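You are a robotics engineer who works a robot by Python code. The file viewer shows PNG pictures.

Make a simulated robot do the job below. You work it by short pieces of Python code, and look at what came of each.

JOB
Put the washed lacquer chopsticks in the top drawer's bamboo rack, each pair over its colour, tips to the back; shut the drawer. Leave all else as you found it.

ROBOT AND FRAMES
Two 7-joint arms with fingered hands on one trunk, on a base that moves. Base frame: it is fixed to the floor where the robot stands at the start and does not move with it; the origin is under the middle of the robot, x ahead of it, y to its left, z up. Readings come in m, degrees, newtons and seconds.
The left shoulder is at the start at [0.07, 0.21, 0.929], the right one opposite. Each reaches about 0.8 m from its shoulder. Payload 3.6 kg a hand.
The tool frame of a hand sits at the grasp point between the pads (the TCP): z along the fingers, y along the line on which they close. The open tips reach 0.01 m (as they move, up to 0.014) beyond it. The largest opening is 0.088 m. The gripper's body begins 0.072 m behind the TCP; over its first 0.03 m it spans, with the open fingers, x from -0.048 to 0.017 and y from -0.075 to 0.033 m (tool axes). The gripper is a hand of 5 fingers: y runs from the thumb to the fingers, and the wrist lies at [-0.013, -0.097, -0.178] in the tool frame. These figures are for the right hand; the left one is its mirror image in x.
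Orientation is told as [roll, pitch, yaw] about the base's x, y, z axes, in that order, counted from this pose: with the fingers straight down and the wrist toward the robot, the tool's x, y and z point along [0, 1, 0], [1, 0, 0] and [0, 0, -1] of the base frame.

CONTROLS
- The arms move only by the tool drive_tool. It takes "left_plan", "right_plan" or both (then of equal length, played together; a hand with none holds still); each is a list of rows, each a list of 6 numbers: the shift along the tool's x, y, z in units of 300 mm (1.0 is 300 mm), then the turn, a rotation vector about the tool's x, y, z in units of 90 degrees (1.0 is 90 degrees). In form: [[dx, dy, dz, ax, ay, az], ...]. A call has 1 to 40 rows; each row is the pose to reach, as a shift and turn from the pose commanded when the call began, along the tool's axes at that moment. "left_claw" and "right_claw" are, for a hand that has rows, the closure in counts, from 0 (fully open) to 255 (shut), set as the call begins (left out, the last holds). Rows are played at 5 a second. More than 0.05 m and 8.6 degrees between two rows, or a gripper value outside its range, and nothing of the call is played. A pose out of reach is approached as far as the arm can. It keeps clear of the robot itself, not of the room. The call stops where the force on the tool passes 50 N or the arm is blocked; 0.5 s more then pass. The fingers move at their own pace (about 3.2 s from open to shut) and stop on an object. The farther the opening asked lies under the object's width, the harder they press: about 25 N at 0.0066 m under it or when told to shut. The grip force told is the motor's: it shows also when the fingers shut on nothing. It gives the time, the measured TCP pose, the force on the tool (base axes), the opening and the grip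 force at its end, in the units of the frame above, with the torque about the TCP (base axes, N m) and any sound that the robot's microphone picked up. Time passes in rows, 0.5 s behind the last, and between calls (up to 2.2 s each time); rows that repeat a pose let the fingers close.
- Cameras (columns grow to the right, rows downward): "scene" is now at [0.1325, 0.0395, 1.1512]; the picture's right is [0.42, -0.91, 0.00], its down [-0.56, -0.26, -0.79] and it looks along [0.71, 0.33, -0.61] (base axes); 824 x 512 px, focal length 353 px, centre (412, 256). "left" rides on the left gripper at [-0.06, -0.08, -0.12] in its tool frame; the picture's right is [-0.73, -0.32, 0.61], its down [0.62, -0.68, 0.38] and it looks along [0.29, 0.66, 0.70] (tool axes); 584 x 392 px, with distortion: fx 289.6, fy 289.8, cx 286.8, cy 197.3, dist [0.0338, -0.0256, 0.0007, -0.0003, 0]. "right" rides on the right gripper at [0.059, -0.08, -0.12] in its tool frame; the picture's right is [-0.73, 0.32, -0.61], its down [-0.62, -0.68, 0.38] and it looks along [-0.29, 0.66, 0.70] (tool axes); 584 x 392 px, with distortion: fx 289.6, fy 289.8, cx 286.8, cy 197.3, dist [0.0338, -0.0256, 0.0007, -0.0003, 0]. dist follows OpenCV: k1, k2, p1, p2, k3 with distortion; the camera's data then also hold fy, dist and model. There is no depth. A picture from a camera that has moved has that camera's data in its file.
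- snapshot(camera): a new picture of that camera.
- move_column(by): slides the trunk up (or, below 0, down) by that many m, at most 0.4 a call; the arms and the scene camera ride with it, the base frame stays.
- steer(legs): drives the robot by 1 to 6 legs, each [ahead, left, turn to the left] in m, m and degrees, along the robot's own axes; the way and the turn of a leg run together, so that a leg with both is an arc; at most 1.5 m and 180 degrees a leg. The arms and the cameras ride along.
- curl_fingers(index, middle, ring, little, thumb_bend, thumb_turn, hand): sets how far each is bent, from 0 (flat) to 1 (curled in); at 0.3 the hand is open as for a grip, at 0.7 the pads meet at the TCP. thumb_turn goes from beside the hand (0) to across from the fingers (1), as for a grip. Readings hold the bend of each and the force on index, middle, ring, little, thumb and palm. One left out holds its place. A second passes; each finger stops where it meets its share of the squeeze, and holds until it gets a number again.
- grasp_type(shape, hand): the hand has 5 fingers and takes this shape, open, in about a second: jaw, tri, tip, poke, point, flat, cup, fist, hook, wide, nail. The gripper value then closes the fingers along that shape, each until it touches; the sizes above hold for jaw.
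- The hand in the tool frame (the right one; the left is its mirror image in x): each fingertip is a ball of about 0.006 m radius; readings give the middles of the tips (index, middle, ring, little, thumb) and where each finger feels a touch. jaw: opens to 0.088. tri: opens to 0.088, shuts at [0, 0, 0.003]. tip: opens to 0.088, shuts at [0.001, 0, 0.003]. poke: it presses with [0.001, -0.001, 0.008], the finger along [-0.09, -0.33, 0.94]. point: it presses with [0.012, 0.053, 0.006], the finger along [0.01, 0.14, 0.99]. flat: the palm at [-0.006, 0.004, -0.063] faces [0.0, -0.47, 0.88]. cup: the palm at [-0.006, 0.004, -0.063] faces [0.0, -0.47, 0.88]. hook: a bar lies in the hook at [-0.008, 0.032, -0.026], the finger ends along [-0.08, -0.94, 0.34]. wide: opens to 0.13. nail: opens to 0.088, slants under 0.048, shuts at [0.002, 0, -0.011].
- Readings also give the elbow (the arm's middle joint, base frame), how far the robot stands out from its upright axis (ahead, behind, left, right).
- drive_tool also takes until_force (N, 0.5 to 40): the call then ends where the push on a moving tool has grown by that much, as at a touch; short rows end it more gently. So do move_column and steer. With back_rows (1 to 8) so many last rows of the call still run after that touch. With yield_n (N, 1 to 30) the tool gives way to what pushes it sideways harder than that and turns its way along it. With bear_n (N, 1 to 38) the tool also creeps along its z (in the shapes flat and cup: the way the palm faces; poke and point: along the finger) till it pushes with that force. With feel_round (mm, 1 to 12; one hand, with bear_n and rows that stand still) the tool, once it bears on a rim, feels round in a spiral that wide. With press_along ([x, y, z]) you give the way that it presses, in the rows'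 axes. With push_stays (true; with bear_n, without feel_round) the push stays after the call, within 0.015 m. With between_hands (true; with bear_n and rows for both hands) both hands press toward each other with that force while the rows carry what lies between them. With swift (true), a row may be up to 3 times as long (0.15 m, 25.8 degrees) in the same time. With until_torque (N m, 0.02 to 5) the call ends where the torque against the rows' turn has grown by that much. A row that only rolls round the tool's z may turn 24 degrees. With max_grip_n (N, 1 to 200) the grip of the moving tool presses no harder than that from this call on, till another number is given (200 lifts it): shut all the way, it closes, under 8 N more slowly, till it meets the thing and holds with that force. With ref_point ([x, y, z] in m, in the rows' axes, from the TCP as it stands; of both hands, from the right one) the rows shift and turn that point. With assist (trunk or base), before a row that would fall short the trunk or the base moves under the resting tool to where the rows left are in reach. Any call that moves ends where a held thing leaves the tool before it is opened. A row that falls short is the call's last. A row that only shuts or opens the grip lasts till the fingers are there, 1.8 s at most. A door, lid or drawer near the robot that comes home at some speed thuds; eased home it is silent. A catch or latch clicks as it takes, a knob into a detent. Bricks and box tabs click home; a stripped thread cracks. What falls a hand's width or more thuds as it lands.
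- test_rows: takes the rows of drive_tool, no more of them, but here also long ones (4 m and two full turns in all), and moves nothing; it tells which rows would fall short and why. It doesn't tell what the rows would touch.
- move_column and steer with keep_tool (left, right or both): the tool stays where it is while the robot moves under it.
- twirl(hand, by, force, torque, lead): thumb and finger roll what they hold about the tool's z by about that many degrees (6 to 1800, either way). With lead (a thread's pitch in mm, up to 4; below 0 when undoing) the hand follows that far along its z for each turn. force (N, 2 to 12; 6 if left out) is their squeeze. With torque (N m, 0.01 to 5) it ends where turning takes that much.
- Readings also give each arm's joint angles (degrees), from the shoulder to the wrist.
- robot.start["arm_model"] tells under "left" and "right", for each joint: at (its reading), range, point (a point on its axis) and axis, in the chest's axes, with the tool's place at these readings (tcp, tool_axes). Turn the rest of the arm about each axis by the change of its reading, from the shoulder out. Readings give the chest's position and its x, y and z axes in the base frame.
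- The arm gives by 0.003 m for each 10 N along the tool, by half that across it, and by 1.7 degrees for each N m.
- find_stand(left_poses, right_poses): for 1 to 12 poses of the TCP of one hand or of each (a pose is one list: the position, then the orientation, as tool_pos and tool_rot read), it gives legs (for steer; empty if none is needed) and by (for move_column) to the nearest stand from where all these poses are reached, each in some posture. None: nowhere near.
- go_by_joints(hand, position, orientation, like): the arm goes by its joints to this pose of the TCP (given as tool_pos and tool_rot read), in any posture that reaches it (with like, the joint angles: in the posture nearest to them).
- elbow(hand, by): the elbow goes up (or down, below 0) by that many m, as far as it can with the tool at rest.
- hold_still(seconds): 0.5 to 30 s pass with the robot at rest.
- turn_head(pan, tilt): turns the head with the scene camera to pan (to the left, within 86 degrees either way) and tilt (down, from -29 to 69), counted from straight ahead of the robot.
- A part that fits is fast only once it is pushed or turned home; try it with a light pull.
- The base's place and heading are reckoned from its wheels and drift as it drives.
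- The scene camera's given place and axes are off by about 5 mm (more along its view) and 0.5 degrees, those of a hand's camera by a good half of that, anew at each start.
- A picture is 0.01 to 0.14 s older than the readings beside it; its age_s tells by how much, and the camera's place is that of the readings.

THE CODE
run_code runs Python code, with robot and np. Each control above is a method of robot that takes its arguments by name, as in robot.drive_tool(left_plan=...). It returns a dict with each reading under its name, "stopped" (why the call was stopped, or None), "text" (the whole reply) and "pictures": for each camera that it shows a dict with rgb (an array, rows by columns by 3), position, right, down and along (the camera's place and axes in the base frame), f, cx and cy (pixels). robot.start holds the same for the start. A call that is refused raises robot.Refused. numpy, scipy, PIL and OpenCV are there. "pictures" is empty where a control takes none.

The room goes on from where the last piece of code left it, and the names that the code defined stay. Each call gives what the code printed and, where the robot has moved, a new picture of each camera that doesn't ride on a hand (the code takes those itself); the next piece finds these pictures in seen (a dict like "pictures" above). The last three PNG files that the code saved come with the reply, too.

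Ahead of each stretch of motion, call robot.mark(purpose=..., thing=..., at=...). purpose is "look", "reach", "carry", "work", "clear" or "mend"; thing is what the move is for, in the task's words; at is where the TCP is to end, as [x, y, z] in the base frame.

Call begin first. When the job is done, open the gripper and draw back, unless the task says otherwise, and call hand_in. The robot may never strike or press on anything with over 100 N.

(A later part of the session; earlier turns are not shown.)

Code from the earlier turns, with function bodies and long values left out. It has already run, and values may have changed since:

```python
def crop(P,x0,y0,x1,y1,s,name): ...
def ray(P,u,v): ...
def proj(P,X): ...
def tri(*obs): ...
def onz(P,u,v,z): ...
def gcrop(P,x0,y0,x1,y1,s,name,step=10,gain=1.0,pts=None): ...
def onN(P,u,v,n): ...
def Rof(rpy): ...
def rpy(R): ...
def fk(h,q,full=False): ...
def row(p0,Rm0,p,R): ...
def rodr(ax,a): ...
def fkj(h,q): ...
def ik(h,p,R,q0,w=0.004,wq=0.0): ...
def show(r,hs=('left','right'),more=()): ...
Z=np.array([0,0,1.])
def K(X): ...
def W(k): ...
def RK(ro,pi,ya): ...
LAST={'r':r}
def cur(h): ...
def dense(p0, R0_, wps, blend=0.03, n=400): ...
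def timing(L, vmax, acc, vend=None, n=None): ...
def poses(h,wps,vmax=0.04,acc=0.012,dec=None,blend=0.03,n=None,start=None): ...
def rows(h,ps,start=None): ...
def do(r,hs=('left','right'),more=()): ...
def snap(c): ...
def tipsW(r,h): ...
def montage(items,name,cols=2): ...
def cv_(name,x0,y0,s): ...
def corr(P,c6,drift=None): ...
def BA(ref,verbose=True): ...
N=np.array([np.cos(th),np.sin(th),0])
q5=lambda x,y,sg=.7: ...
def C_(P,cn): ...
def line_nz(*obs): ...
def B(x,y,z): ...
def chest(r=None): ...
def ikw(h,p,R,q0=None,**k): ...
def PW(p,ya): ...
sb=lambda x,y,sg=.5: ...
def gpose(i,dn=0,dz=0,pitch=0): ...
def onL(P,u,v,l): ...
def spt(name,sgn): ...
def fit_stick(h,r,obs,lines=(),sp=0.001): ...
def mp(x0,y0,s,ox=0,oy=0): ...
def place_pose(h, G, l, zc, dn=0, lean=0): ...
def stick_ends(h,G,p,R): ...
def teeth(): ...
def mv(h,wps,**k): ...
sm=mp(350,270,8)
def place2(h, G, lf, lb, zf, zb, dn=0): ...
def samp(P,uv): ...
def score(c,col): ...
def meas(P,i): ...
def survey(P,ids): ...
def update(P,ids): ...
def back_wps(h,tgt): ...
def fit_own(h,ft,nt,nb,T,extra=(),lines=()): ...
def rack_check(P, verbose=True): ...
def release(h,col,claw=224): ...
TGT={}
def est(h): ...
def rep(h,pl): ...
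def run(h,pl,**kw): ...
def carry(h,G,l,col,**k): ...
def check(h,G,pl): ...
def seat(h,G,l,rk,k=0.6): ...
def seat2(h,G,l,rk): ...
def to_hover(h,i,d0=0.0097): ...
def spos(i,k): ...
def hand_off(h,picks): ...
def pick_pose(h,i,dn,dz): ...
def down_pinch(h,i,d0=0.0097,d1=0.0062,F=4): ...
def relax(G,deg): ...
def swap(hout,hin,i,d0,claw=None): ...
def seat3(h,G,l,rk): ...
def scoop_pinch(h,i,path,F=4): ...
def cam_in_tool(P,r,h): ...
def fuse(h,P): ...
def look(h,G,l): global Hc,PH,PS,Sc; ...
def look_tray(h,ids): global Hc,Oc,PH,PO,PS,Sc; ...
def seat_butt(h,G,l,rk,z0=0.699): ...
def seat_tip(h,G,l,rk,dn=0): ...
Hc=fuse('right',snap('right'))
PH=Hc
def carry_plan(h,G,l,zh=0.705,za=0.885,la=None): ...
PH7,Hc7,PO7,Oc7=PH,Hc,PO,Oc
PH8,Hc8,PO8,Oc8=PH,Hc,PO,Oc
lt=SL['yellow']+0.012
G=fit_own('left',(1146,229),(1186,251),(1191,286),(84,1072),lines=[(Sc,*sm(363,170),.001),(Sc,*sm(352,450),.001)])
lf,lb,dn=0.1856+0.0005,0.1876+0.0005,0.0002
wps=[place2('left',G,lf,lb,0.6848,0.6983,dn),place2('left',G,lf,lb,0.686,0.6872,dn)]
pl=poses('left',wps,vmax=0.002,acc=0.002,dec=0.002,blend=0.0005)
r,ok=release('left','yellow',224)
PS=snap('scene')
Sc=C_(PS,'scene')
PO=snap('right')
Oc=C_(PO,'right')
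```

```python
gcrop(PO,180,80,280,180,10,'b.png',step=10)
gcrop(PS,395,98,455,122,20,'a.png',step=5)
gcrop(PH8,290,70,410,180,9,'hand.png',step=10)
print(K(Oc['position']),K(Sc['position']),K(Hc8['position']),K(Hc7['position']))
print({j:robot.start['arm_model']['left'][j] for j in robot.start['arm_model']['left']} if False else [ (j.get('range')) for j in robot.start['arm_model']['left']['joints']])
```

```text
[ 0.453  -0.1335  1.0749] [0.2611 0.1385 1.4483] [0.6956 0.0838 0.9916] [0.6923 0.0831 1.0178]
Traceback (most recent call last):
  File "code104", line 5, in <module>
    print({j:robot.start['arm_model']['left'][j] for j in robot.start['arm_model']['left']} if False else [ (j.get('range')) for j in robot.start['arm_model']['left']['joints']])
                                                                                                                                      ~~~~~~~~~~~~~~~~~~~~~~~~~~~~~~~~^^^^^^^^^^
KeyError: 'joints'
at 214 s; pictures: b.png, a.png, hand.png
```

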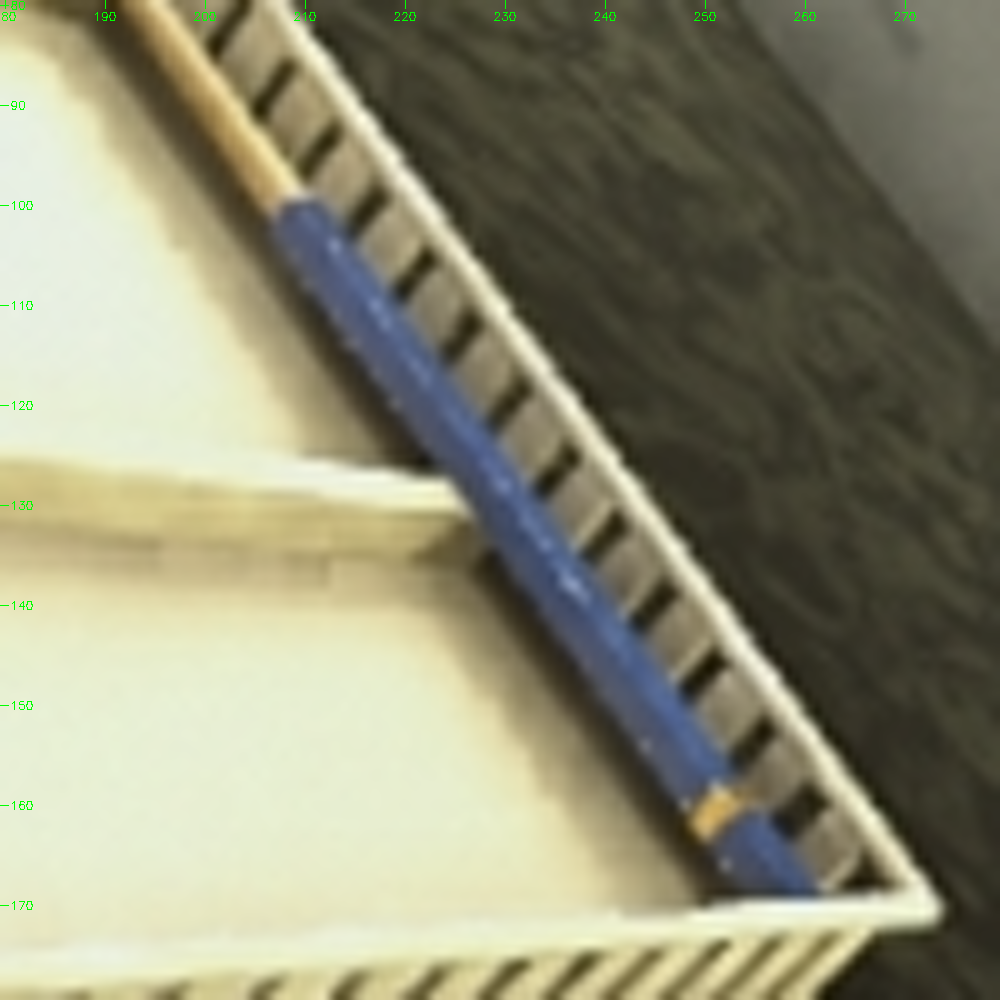

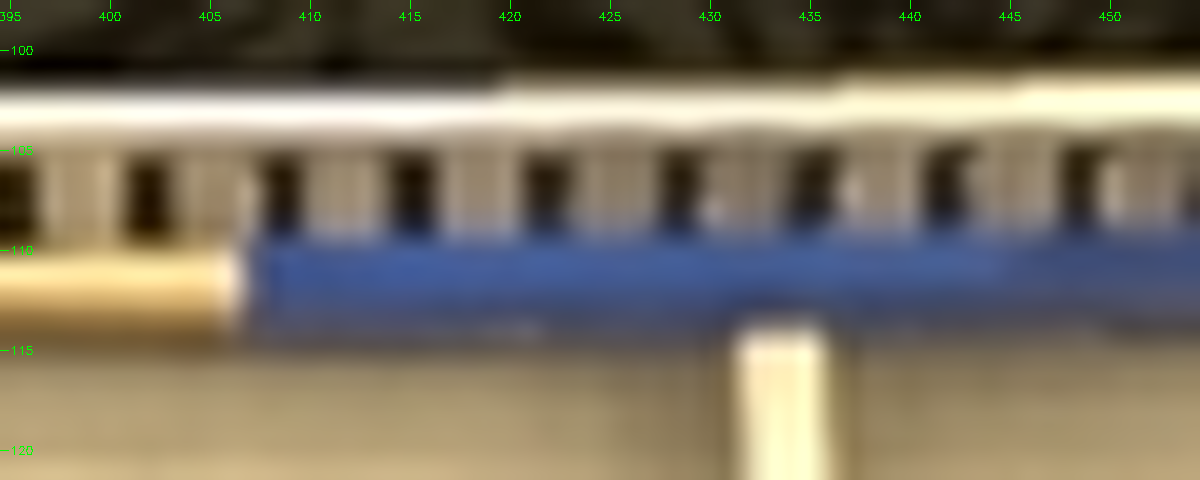

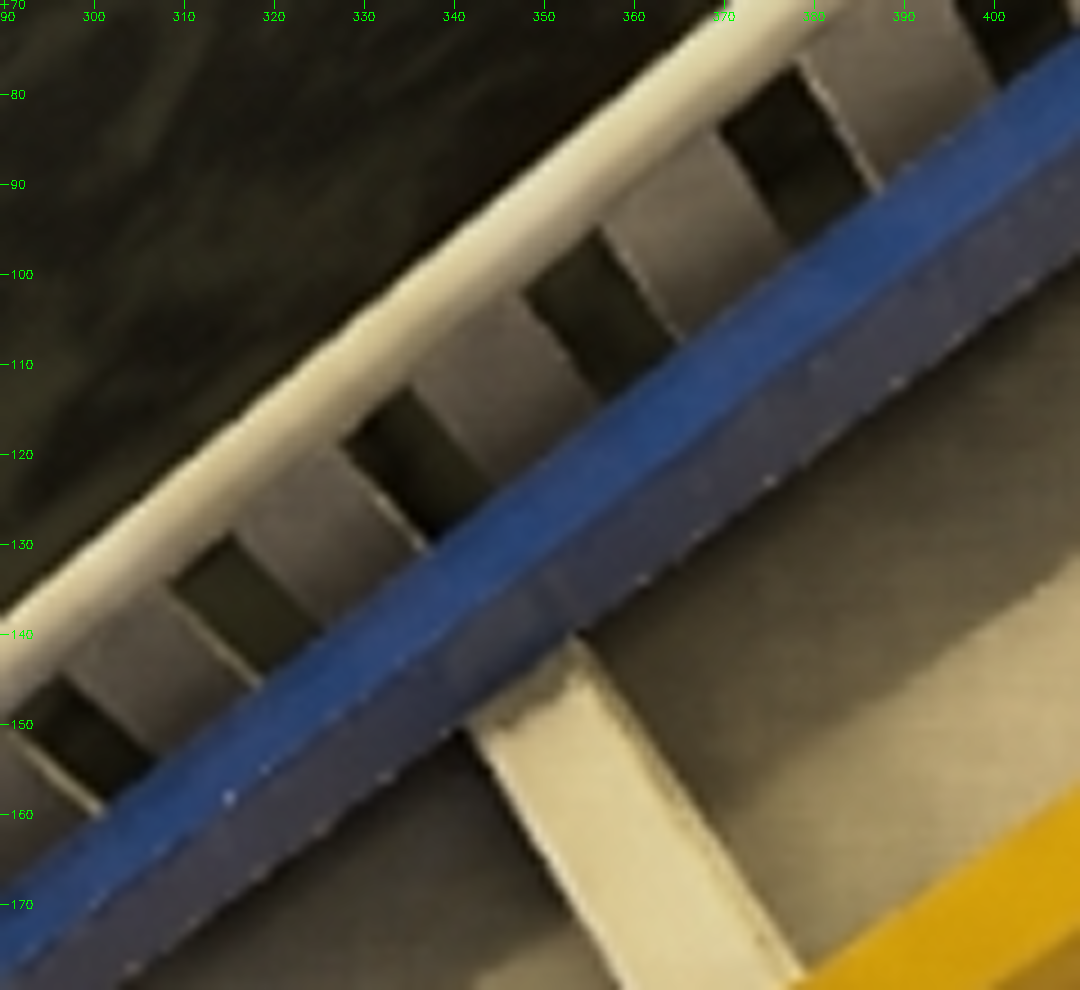

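```python
m4=mp(260,0,4)
g=PS['rgb'].astype(float).mean(2)
xs=np.arange(340,472);prof=np.array([g[int(round(107.6-(x-340)*0.008)),x] for x in xs]);prof-=prof.mean()
ps=np.linspace(6.4,6.9,501);amp=[abs((prof*np.exp(2j*np.pi*xs/p)).sum()) for p in ps];p0=ps[np.argmax(amp)]
pitch=np.linalg.norm(onz(Sc,400,106,0.888)-onz(Sc,400+p0*10,105.5,0.888))/10;print(p0,pitch)
lac=np.linalg.norm(onz(Sc,406.9,111.8,0.882)-onz(Sc,476.0,111,0.882));print('lacquer',lac)
from scipy.optimize import brentq
def depth(P,a,b,L):
    z=brentq(lambda z:np.linalg.norm(onz(P,*a,z)-onz(P,*b,z))-L,0.85,0.93);return K(onz(P,*a,z)).round(4),K(onz(P,*b,z)).round(4)
print('slot tops',depth(Hc7,m4(103,768),m4(801,228),9*pitch))
print('stick near top',depth(Hc7,m4(133,842),m4(979,227),0.144))
print('rim',line_nz((Hc8,330,108.5),(Oc,237,120.5),(Sc,433,102.8),(Hc7,*m4(350,536))))
print('stick',line_nz((Hc8,343,135.5),(Oc,229,128.5),(Sc,433,111.6),(Hc7,*m4(412,632))))
am=robot.start['arm_model']['left'];print(am.keys() if isinstance(am,dict) else am)
print(am['range'] if 'range' in am else '')
```

```text
6.654 0.01385332415109237
lacquer 0.14419243457419134
slot tops (array([0.8299, 0.149 , 0.8916]), array([0.8309, 0.0243, 0.8916]))
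stick near top (array([0.8211, 0.153 , 0.8817]), array([0.8213, 0.009 , 0.8817]))
rim [0.8353 0.893 ]
stick [0.8262 0.8779]
dict_keys(['at', 'range', 'point', 'axis', 'slides', 'tcp', 'tool_axes'])
[[-66.0, 170.0], [-23.0, 147.0], [-147.0, 147.0], [2.0, 144.0], [-164.0, 164.0], [-81.0, 81.0], [-172.0, 172.0]]
at 214 s; pictures: none, as the robot has not moved
```

```python
IX=np.array(LAST['r']['left_fingertips'][0])*[0,1,1]
def ipose(k,pitch,yaw=0):
    R=RK(0,pitch,yaw);return W(np.array(k))-R@IX,R
S9=np.array([0.8245,0.125,0.880])
hv=ipose(S9+[-0.012,0,0.024],-42)
wps=back_wps('left',(hv[0]+Z*0.022-N*0.035,hv[1]));wps[2]=(wps[2][0]+Z*0.02,wps[2][1]);wps+=[hv]
pl9=poses('left',wps,vmax=0.04,acc=0.007,dec=0.005,blend=0.04)
ex=[ipose(S9+[-0.002,0,0.0095],-42),ipose(S9+[-0.037,0,0.0095],-42),ipose(S9+[-0.023,-0.012,0],-4,2)]
print(len(pl9),robot.test_rows(left_plan=rows('left',pl9+ex,est('left')))['text'])
for p,R in pl9[::2]+[pl9[-1],ex[0]]:
    print(K(p).round(3),'cam',K(p+R@[-0.06,-0.08,-0.12]).round(3),'wrist',K(p+R@[0.013,-0.097,-0.178]).round(3),'thumb',K(p+R@[0,-0.025,-0.015]).round(3))
# thumb outline from the earlier side picture
p8,R8=W(np.array([0.7774,0.1439,0.8818])),RK(0,-4.1,4.6)
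gp=np.array([p8+R8@[0,y,z] for y in(-0.06,-0.04,-0.02,0,0.02,0.04) for z in(0,-0.02,-0.04,-0.06,-0.08)])
gcrop(PO8,150,0,250,120,9,'a.png',step=20,pts=proj(Oc8,gp))
```

```text
24 every row is in reach
left fingertips at the last pose, as now bent (base frame): [[0.696, 0.414, 0.882], [0.677, 0.413, 0.925], [0.669, 0.425, 0.933], [0.663, 0.432, 0.938], [0.675, 0.404, 0.881]]
[0.343 0.186 0.696] cam [0.286 0.27  0.815] wrist [0.361 0.288 0.87 ] thumb [0.343 0.212 0.71 ]
[0.345 0.186 0.728] cam [0.288 0.269 0.847] wrist [0.362 0.288 0.903] thumb [0.345 0.211 0.743]
[0.364 0.179 0.777] cam [0.286 0.258 0.887] wrist [0.353 0.292 0.946] thumb [0.359 0.205 0.79 ]
[0.39  0.171 0.837] cam [0.289 0.239 0.935] wrist [0.342 0.29  0.995] thumb [0.379 0.196 0.847]
[0.427 0.163 0.881] cam [0.306 0.214 0.965] wrist [0.342 0.278 1.025] thumb [0.41  0.185 0.888]
[0.47  0.154 0.914] cam [0.335 0.184 0.986] wrist [0.352 0.259 1.042] thumb [0.449 0.173 0.919]
[0.52  0.146 0.941] cam [0.375 0.152 1.   ] wrist [0.373 0.232 1.051] thumb [0.495 0.161 0.942]
[0.594 0.139 0.937] cam [0.447 0.125 0.988] wrist [0.429 0.206 1.034] thumb [0.567 0.15  0.936]
[0.672 0.133 0.93 ] cam [0.526 0.098 0.973] wrist [0.492 0.177 1.013] thumb [0.643 0.139 0.927]
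[0.735 0.128 0.924] cam [0.592 0.076 0.962] wrist [0.546 0.151 0.997] thumb [0.706 0.13  0.92 ]
[0.776 0.125 0.915] cam [0.636 0.065 0.95 ] wrist [0.585 0.138 0.982] thumb [0.748 0.125 0.909]
[0.797 0.125 0.902] cam [0.657 0.065 0.938] wrist [0.606 0.138 0.969] thumb [0.768 0.125 0.897]
[0.801 0.125 0.9  ] cam [0.661 0.065 0.935] wrist [0.61  0.138 0.967] thumb [0.772 0.125 0.894]
[0.811 0.125 0.885] cam [0.671 0.065 0.921] wrist [0.62  0.138 0.952] thumb [0.782 0.125 0.879]
at 214 s; pictures: scene, a.png
```

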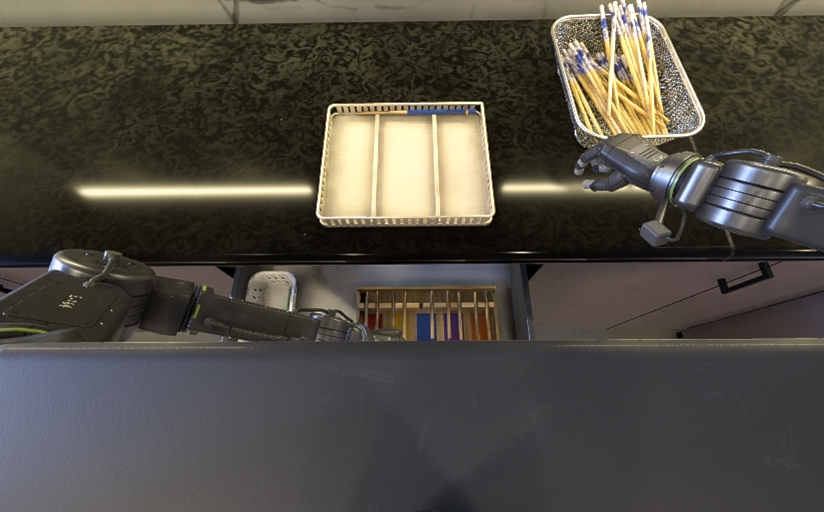

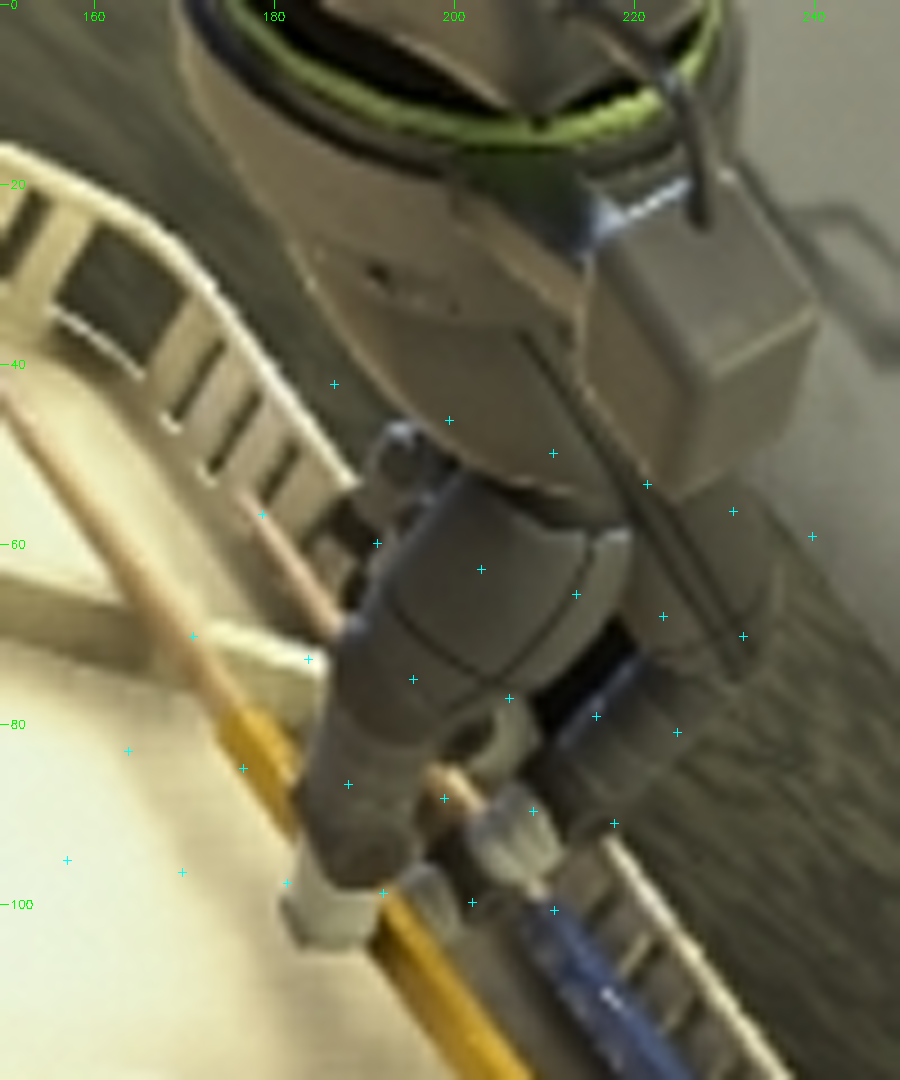

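```python
robot.mark(purpose='reach',thing='blue lacquer chopstick',at=list(ex[0][0]))
r=run('left',pl9)
def look9():
    global PH,PO,PS,Hc,Oc,Sc
    PH=snap('left');PO=snap('right');PS=snap('scene');Hc=fuse('left',PH);Oc=C_(PO,'right');Sc=C_(PS,'scene')
    tp=tipsW(LAST['r'],'left')[[0,4]];print('tips',K(tp).round(4).tolist())
    gcrop(PH,200,60,584,340,3.5,'hand.png',step=20,gain=1.3,pts=proj(Hc,tp))
    gcrop(PO,160,50,280,180,8,'b.png',step=10,pts=proj(Oc,tp))
    gcrop(PS,340,80,490,140,9,'a.png',step=10,gain=1.2,pts=proj(Sc,tp))
if r: look9()
```

```text
t 219.8 stopped None base [0.0855, 0.1812, 22.6] chest [0.0884, 0.1833, 1.2697]
left K [0.8011 0.1278 0.8997] rot [-0.2, -42.0, 23.0] F [1.1, 0.2, 0.1] gap 0.0094 grip 0.0 ff [0.1, 0.1, 0.0, 0.0, 0.0, 0.0] q [34.8, 4.3, -58.4, 66.1, -49.5, -48.2, 88.8]
   left joints allow a turn about the tool's z of [170.0, -40.0]
left rows 24 err mm [0.0715 2.8393 0.1995] deg [-0.1486 -0.0005  0.2662] tips [[-0.0002, 0.0115, 0.0043], [0.0005, -0.0121, 0.0029]] elbow [0.4079 0.3453 1.025 ]
tips [[0.8135, 0.1273, 0.9046], [0.795, 0.1279, 0.8899]]
at 220 s; pictures: scene, hand.png, b.png, a.png
```

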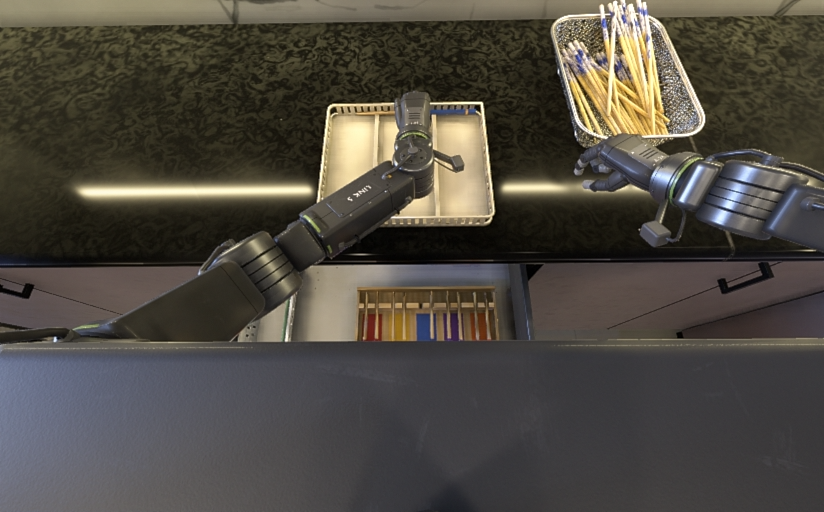

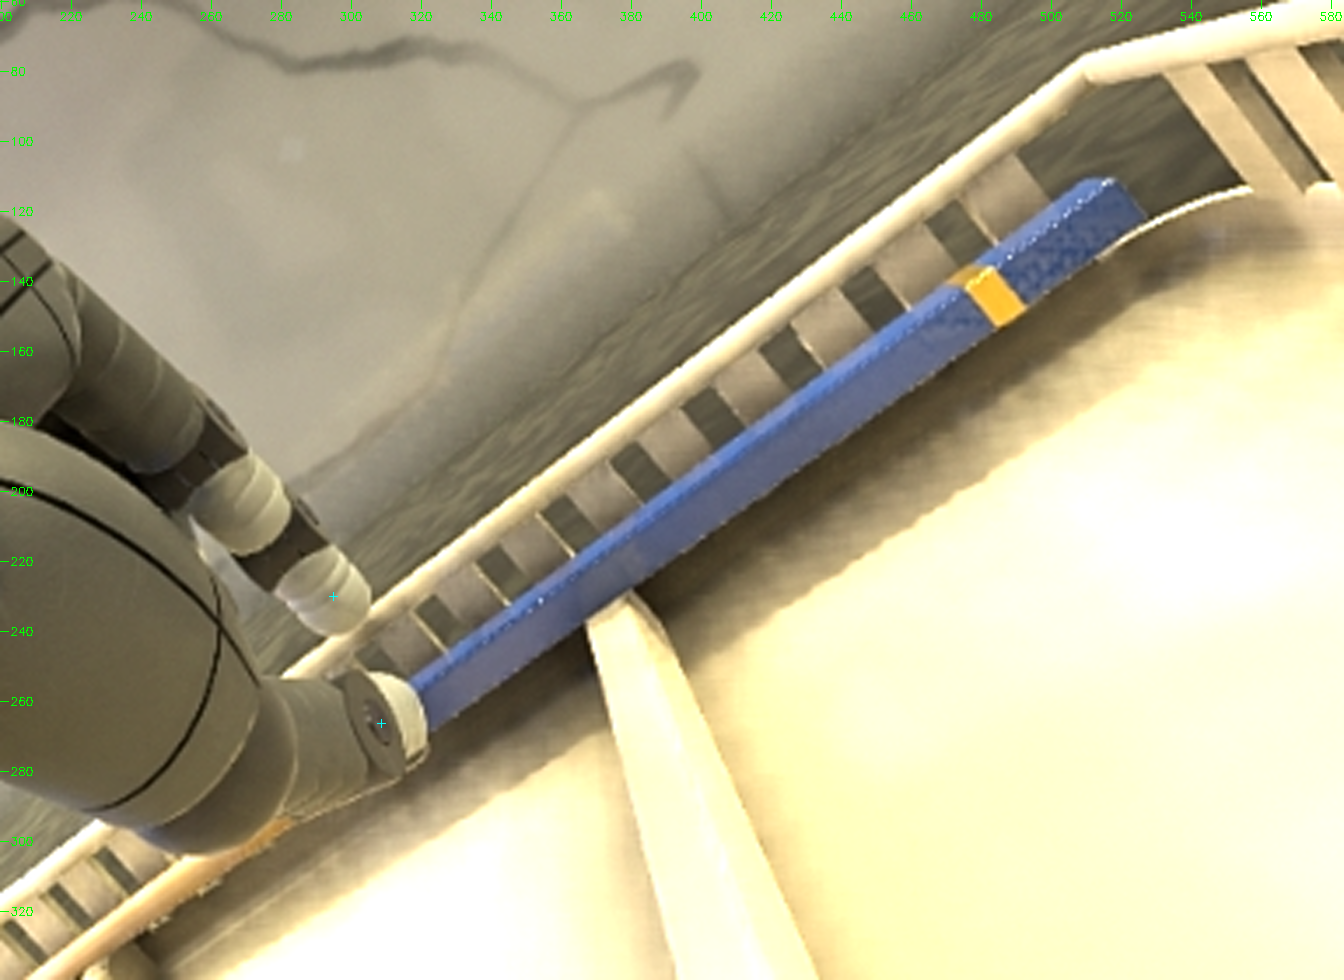

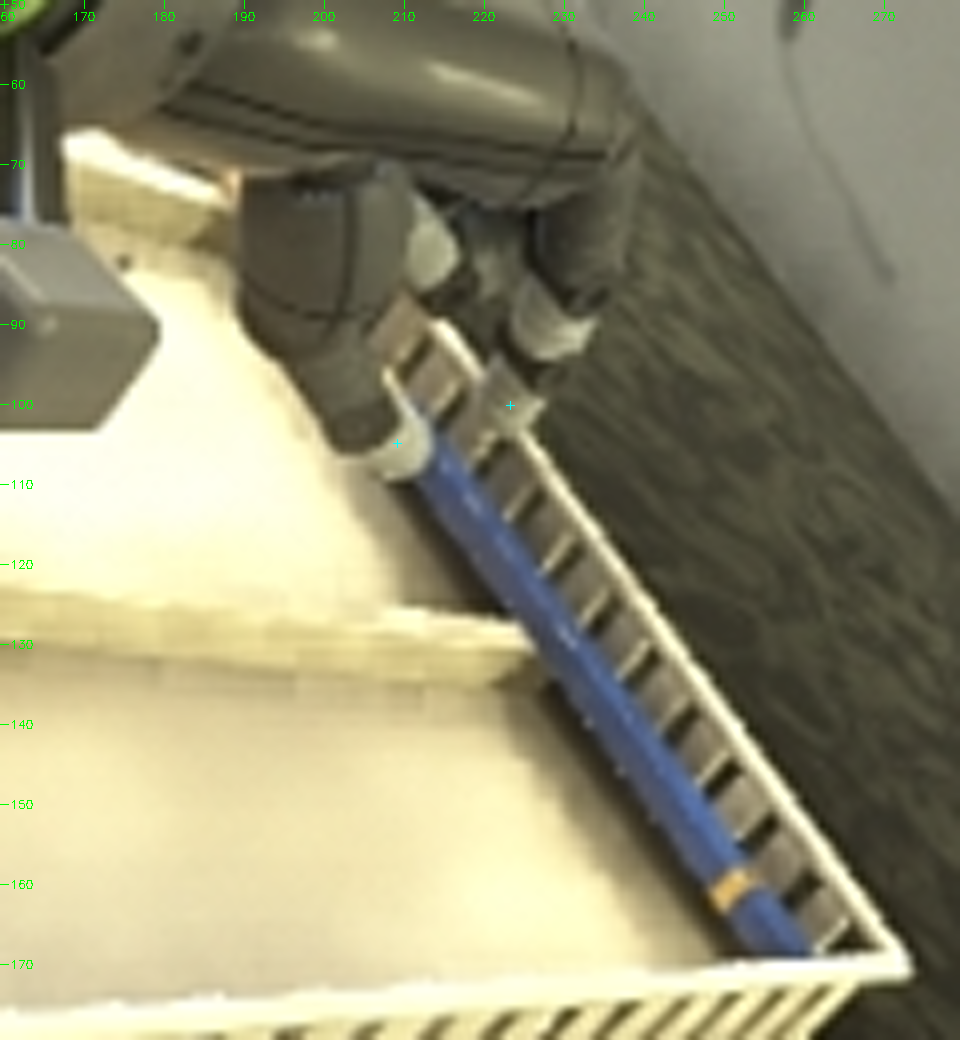

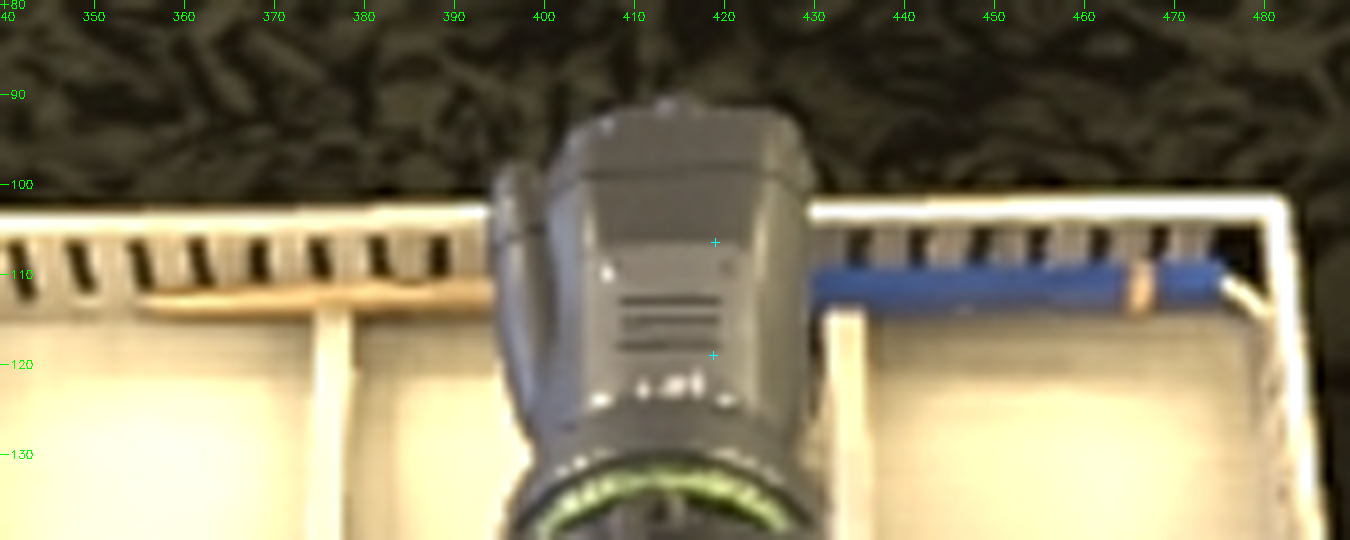

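```python
m35=mp(200,60,3.5)
for nm,o in [('near top',[(Hc,*m35(541,601)),(Hc8,343,135.5),(Hc7,*m4(412,632))]),('near bot',[(Hc,*m35(607,607)),(Hc8,347,145),(Hc7,*m4(428,665))]),('far top',[(Hc,*m35(575,555)),(Hc8,337,130.3),(Hc7,*m4(388,613))]),('rim',[(Hc,*m35(510,517)),(Hc8,330,109.5),(Hc7,*m4(350,549))])]:
    print(nm,line_nz(*o[:2]),line_nz(o[0],o[2]))
print(line_nz((Hc,*m35(590,581)),(Sc,433,111.6)),line_nz((Hc,*m35(510,517)),(Sc,433,102.8)))
print('slot tops',depth(Hc,m35(423,603),m35(940,209),7*pitch))
print('rib top',line_nz((Hc,*m35(607,607)),(Hc8,347,145)))
gcrop(PH,270,190,380,270,12,'a.png',step=10,gain=1.2)
```

```text
near top [0.824  0.8809] [0.8227 0.8813]
near bot [0.8231 0.8741] [0.8209 0.8749]
far top [0.8297 0.8819] [0.8283 0.8823]
rim [0.8353 0.8922] [0.8347 0.8923]
[0.8255 0.8783] [0.8357 0.8921]
slot tops (array([0.8308, 0.1223, 0.8906]), array([0.8311, 0.0253, 0.8906]))
rib top [0.8231 0.8741]
at 220 s; pictures: a.png
```

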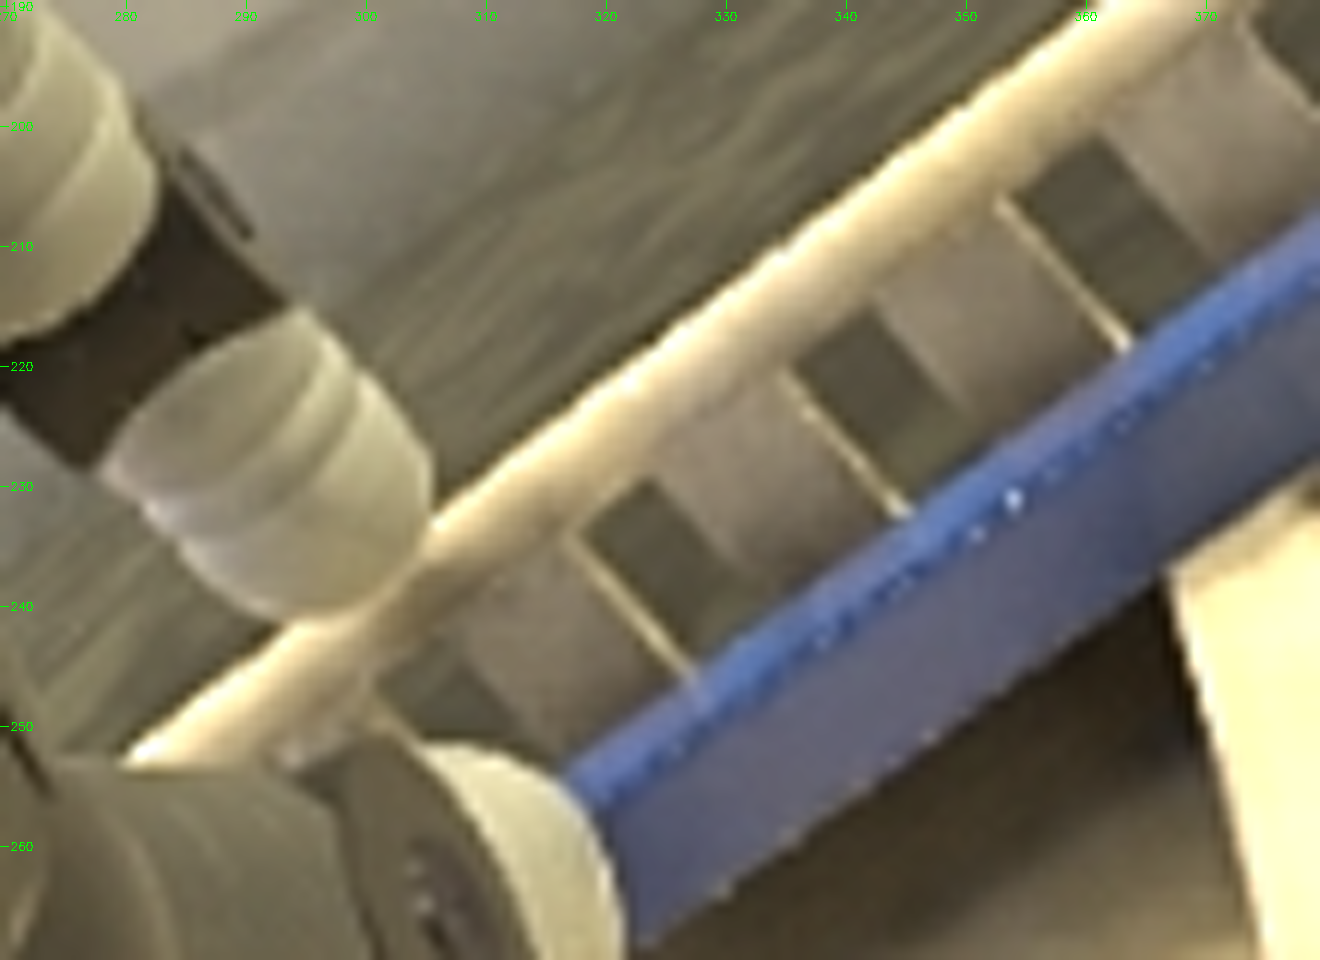

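```python
wps=[ipose([0.8232,0.124,0.8935],-42),ipose([0.8245,0.124,0.8872],-42)]
r=run('left',poses('left',wps,vmax=0.005,acc=0.003,dec=0.0012,blend=0.002),until_force=3)
look9()
```

```text
t 221.6 stopped None base [0.0855, 0.1812, 22.6] chest [0.0884, 0.1832, 1.2698]
left K [0.8136 0.1231 0.884 ] rot [-0.2, -42.0, 22.9] F [0.4, 0.4, -0.2] gap 0.0095 grip 0.1 ff [0.4, 0.1, 0.0, 0.1, 0.0, 0.0] q [36.5, 1.2, -58.7, 57.1, -53.6, -45.1, 94.8]
   left_touch [[0.0004, 0.0068, 0.0079], None, None, None, None]
   left joints allow a turn about the tool's z of [140.0, -30.0]
left rows 7 err mm [ 0.5039 -0.9025  1.2995] deg [-0.1486 -0.0004  0.1662] tips [[-0.0002, 0.0115, 0.0043], [0.0005, -0.0121, 0.0029]] elbow [0.4124 0.3277 1.0318]
tips [[0.8254, 0.1233, 0.8887], [0.8069, 0.1239, 0.8739]]
at 222 s; pictures: scene, hand.png, b.png, a.png
```

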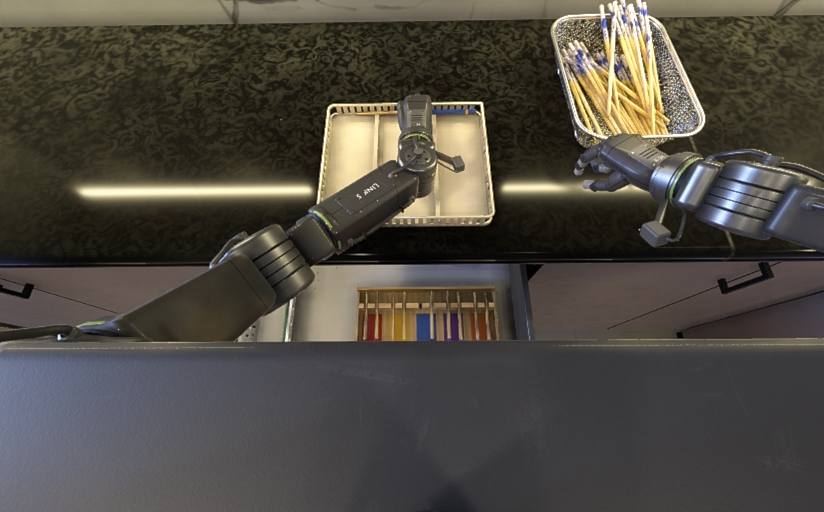

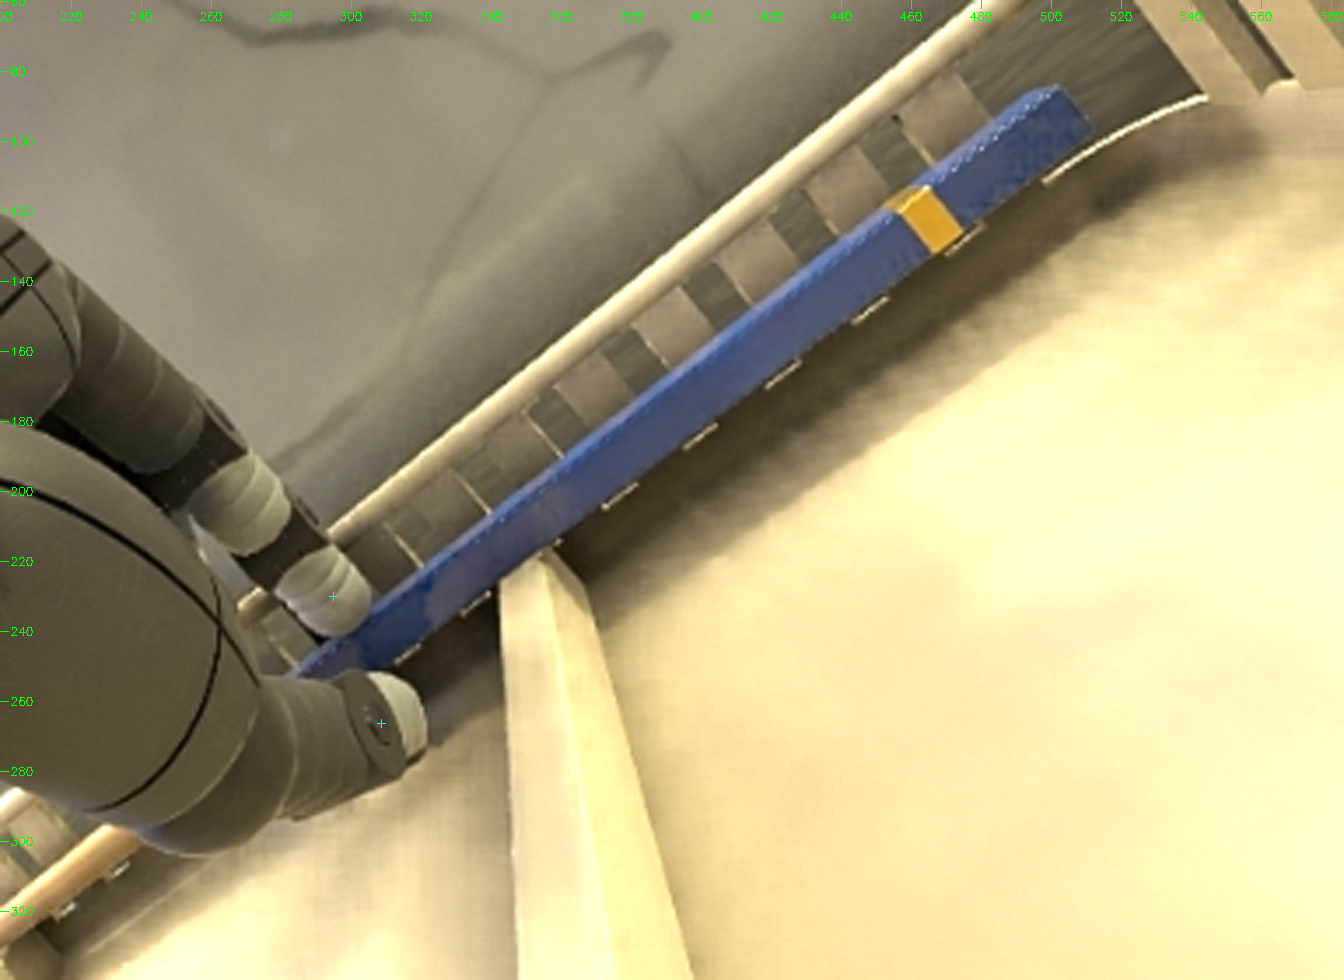

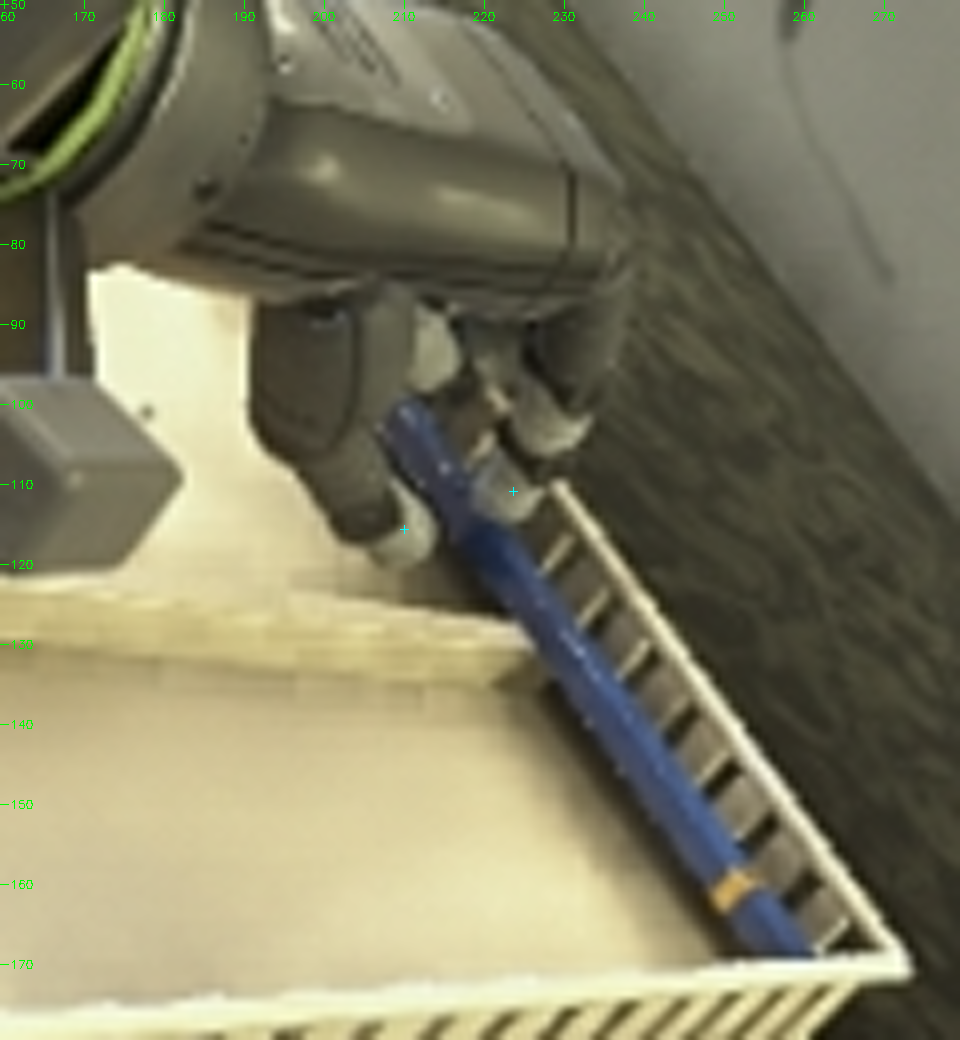

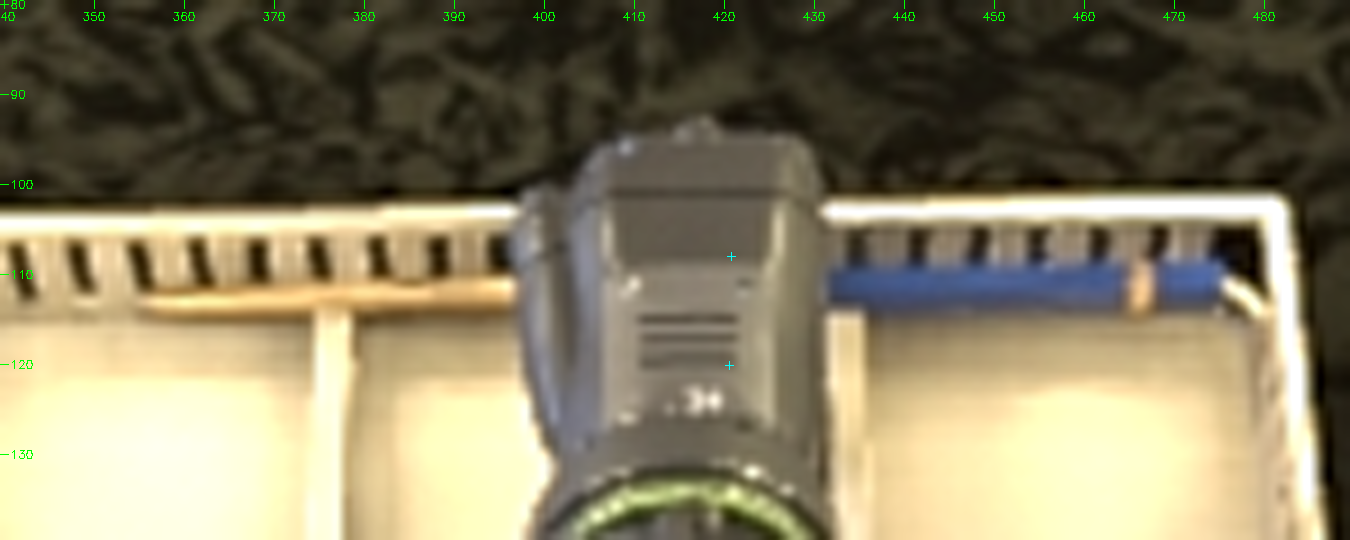

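```python
p,Rc=cur('left');robot.mark(purpose='work',thing='blue lacquer chopstick',at=list(p-N*0.035))
s=np.array([0,0.0005,0.002,0.0045,0.008,0.012,0.016,0.020,0.024,0.028,0.0315,0.034,0.035])
rw=[list(Rc.T@(-N*x)/0.3)+[0,0,0] for x in s]
r=do(robot.drive_tool(left_plan=rw,bear_n=1.5,press_along=list(Rc.T@(-Z))),('left',));TGT.pop('left',None)
look9()
```

```text
t 224.8 stopped None base [0.0855, 0.1812, 22.6] chest [0.088, 0.183, 1.2698]
left K [0.7784 0.1246 0.8827] rot [-0.2, -42.0, 23.0] F [1.1, 0.7, 2.6] gap 0.0114 grip 0.0 ff [1.8, 0.1, 0.1, 0.0, 0.0, 0.0] q [31.3, 4.5, -58.9, 67.6, -53.2, -49.3, 90.8]
   left_touch [[-0.0003, 0.0083, 0.0071], None, None, None, None]
   left joints allow a turn about the tool's z of [190.0, -40.0]
tips [[0.7887, 0.1244, 0.8879], [0.7714, 0.1251, 0.8725]]
at 225 s; pictures: scene, hand.png, b.png, a.png
```

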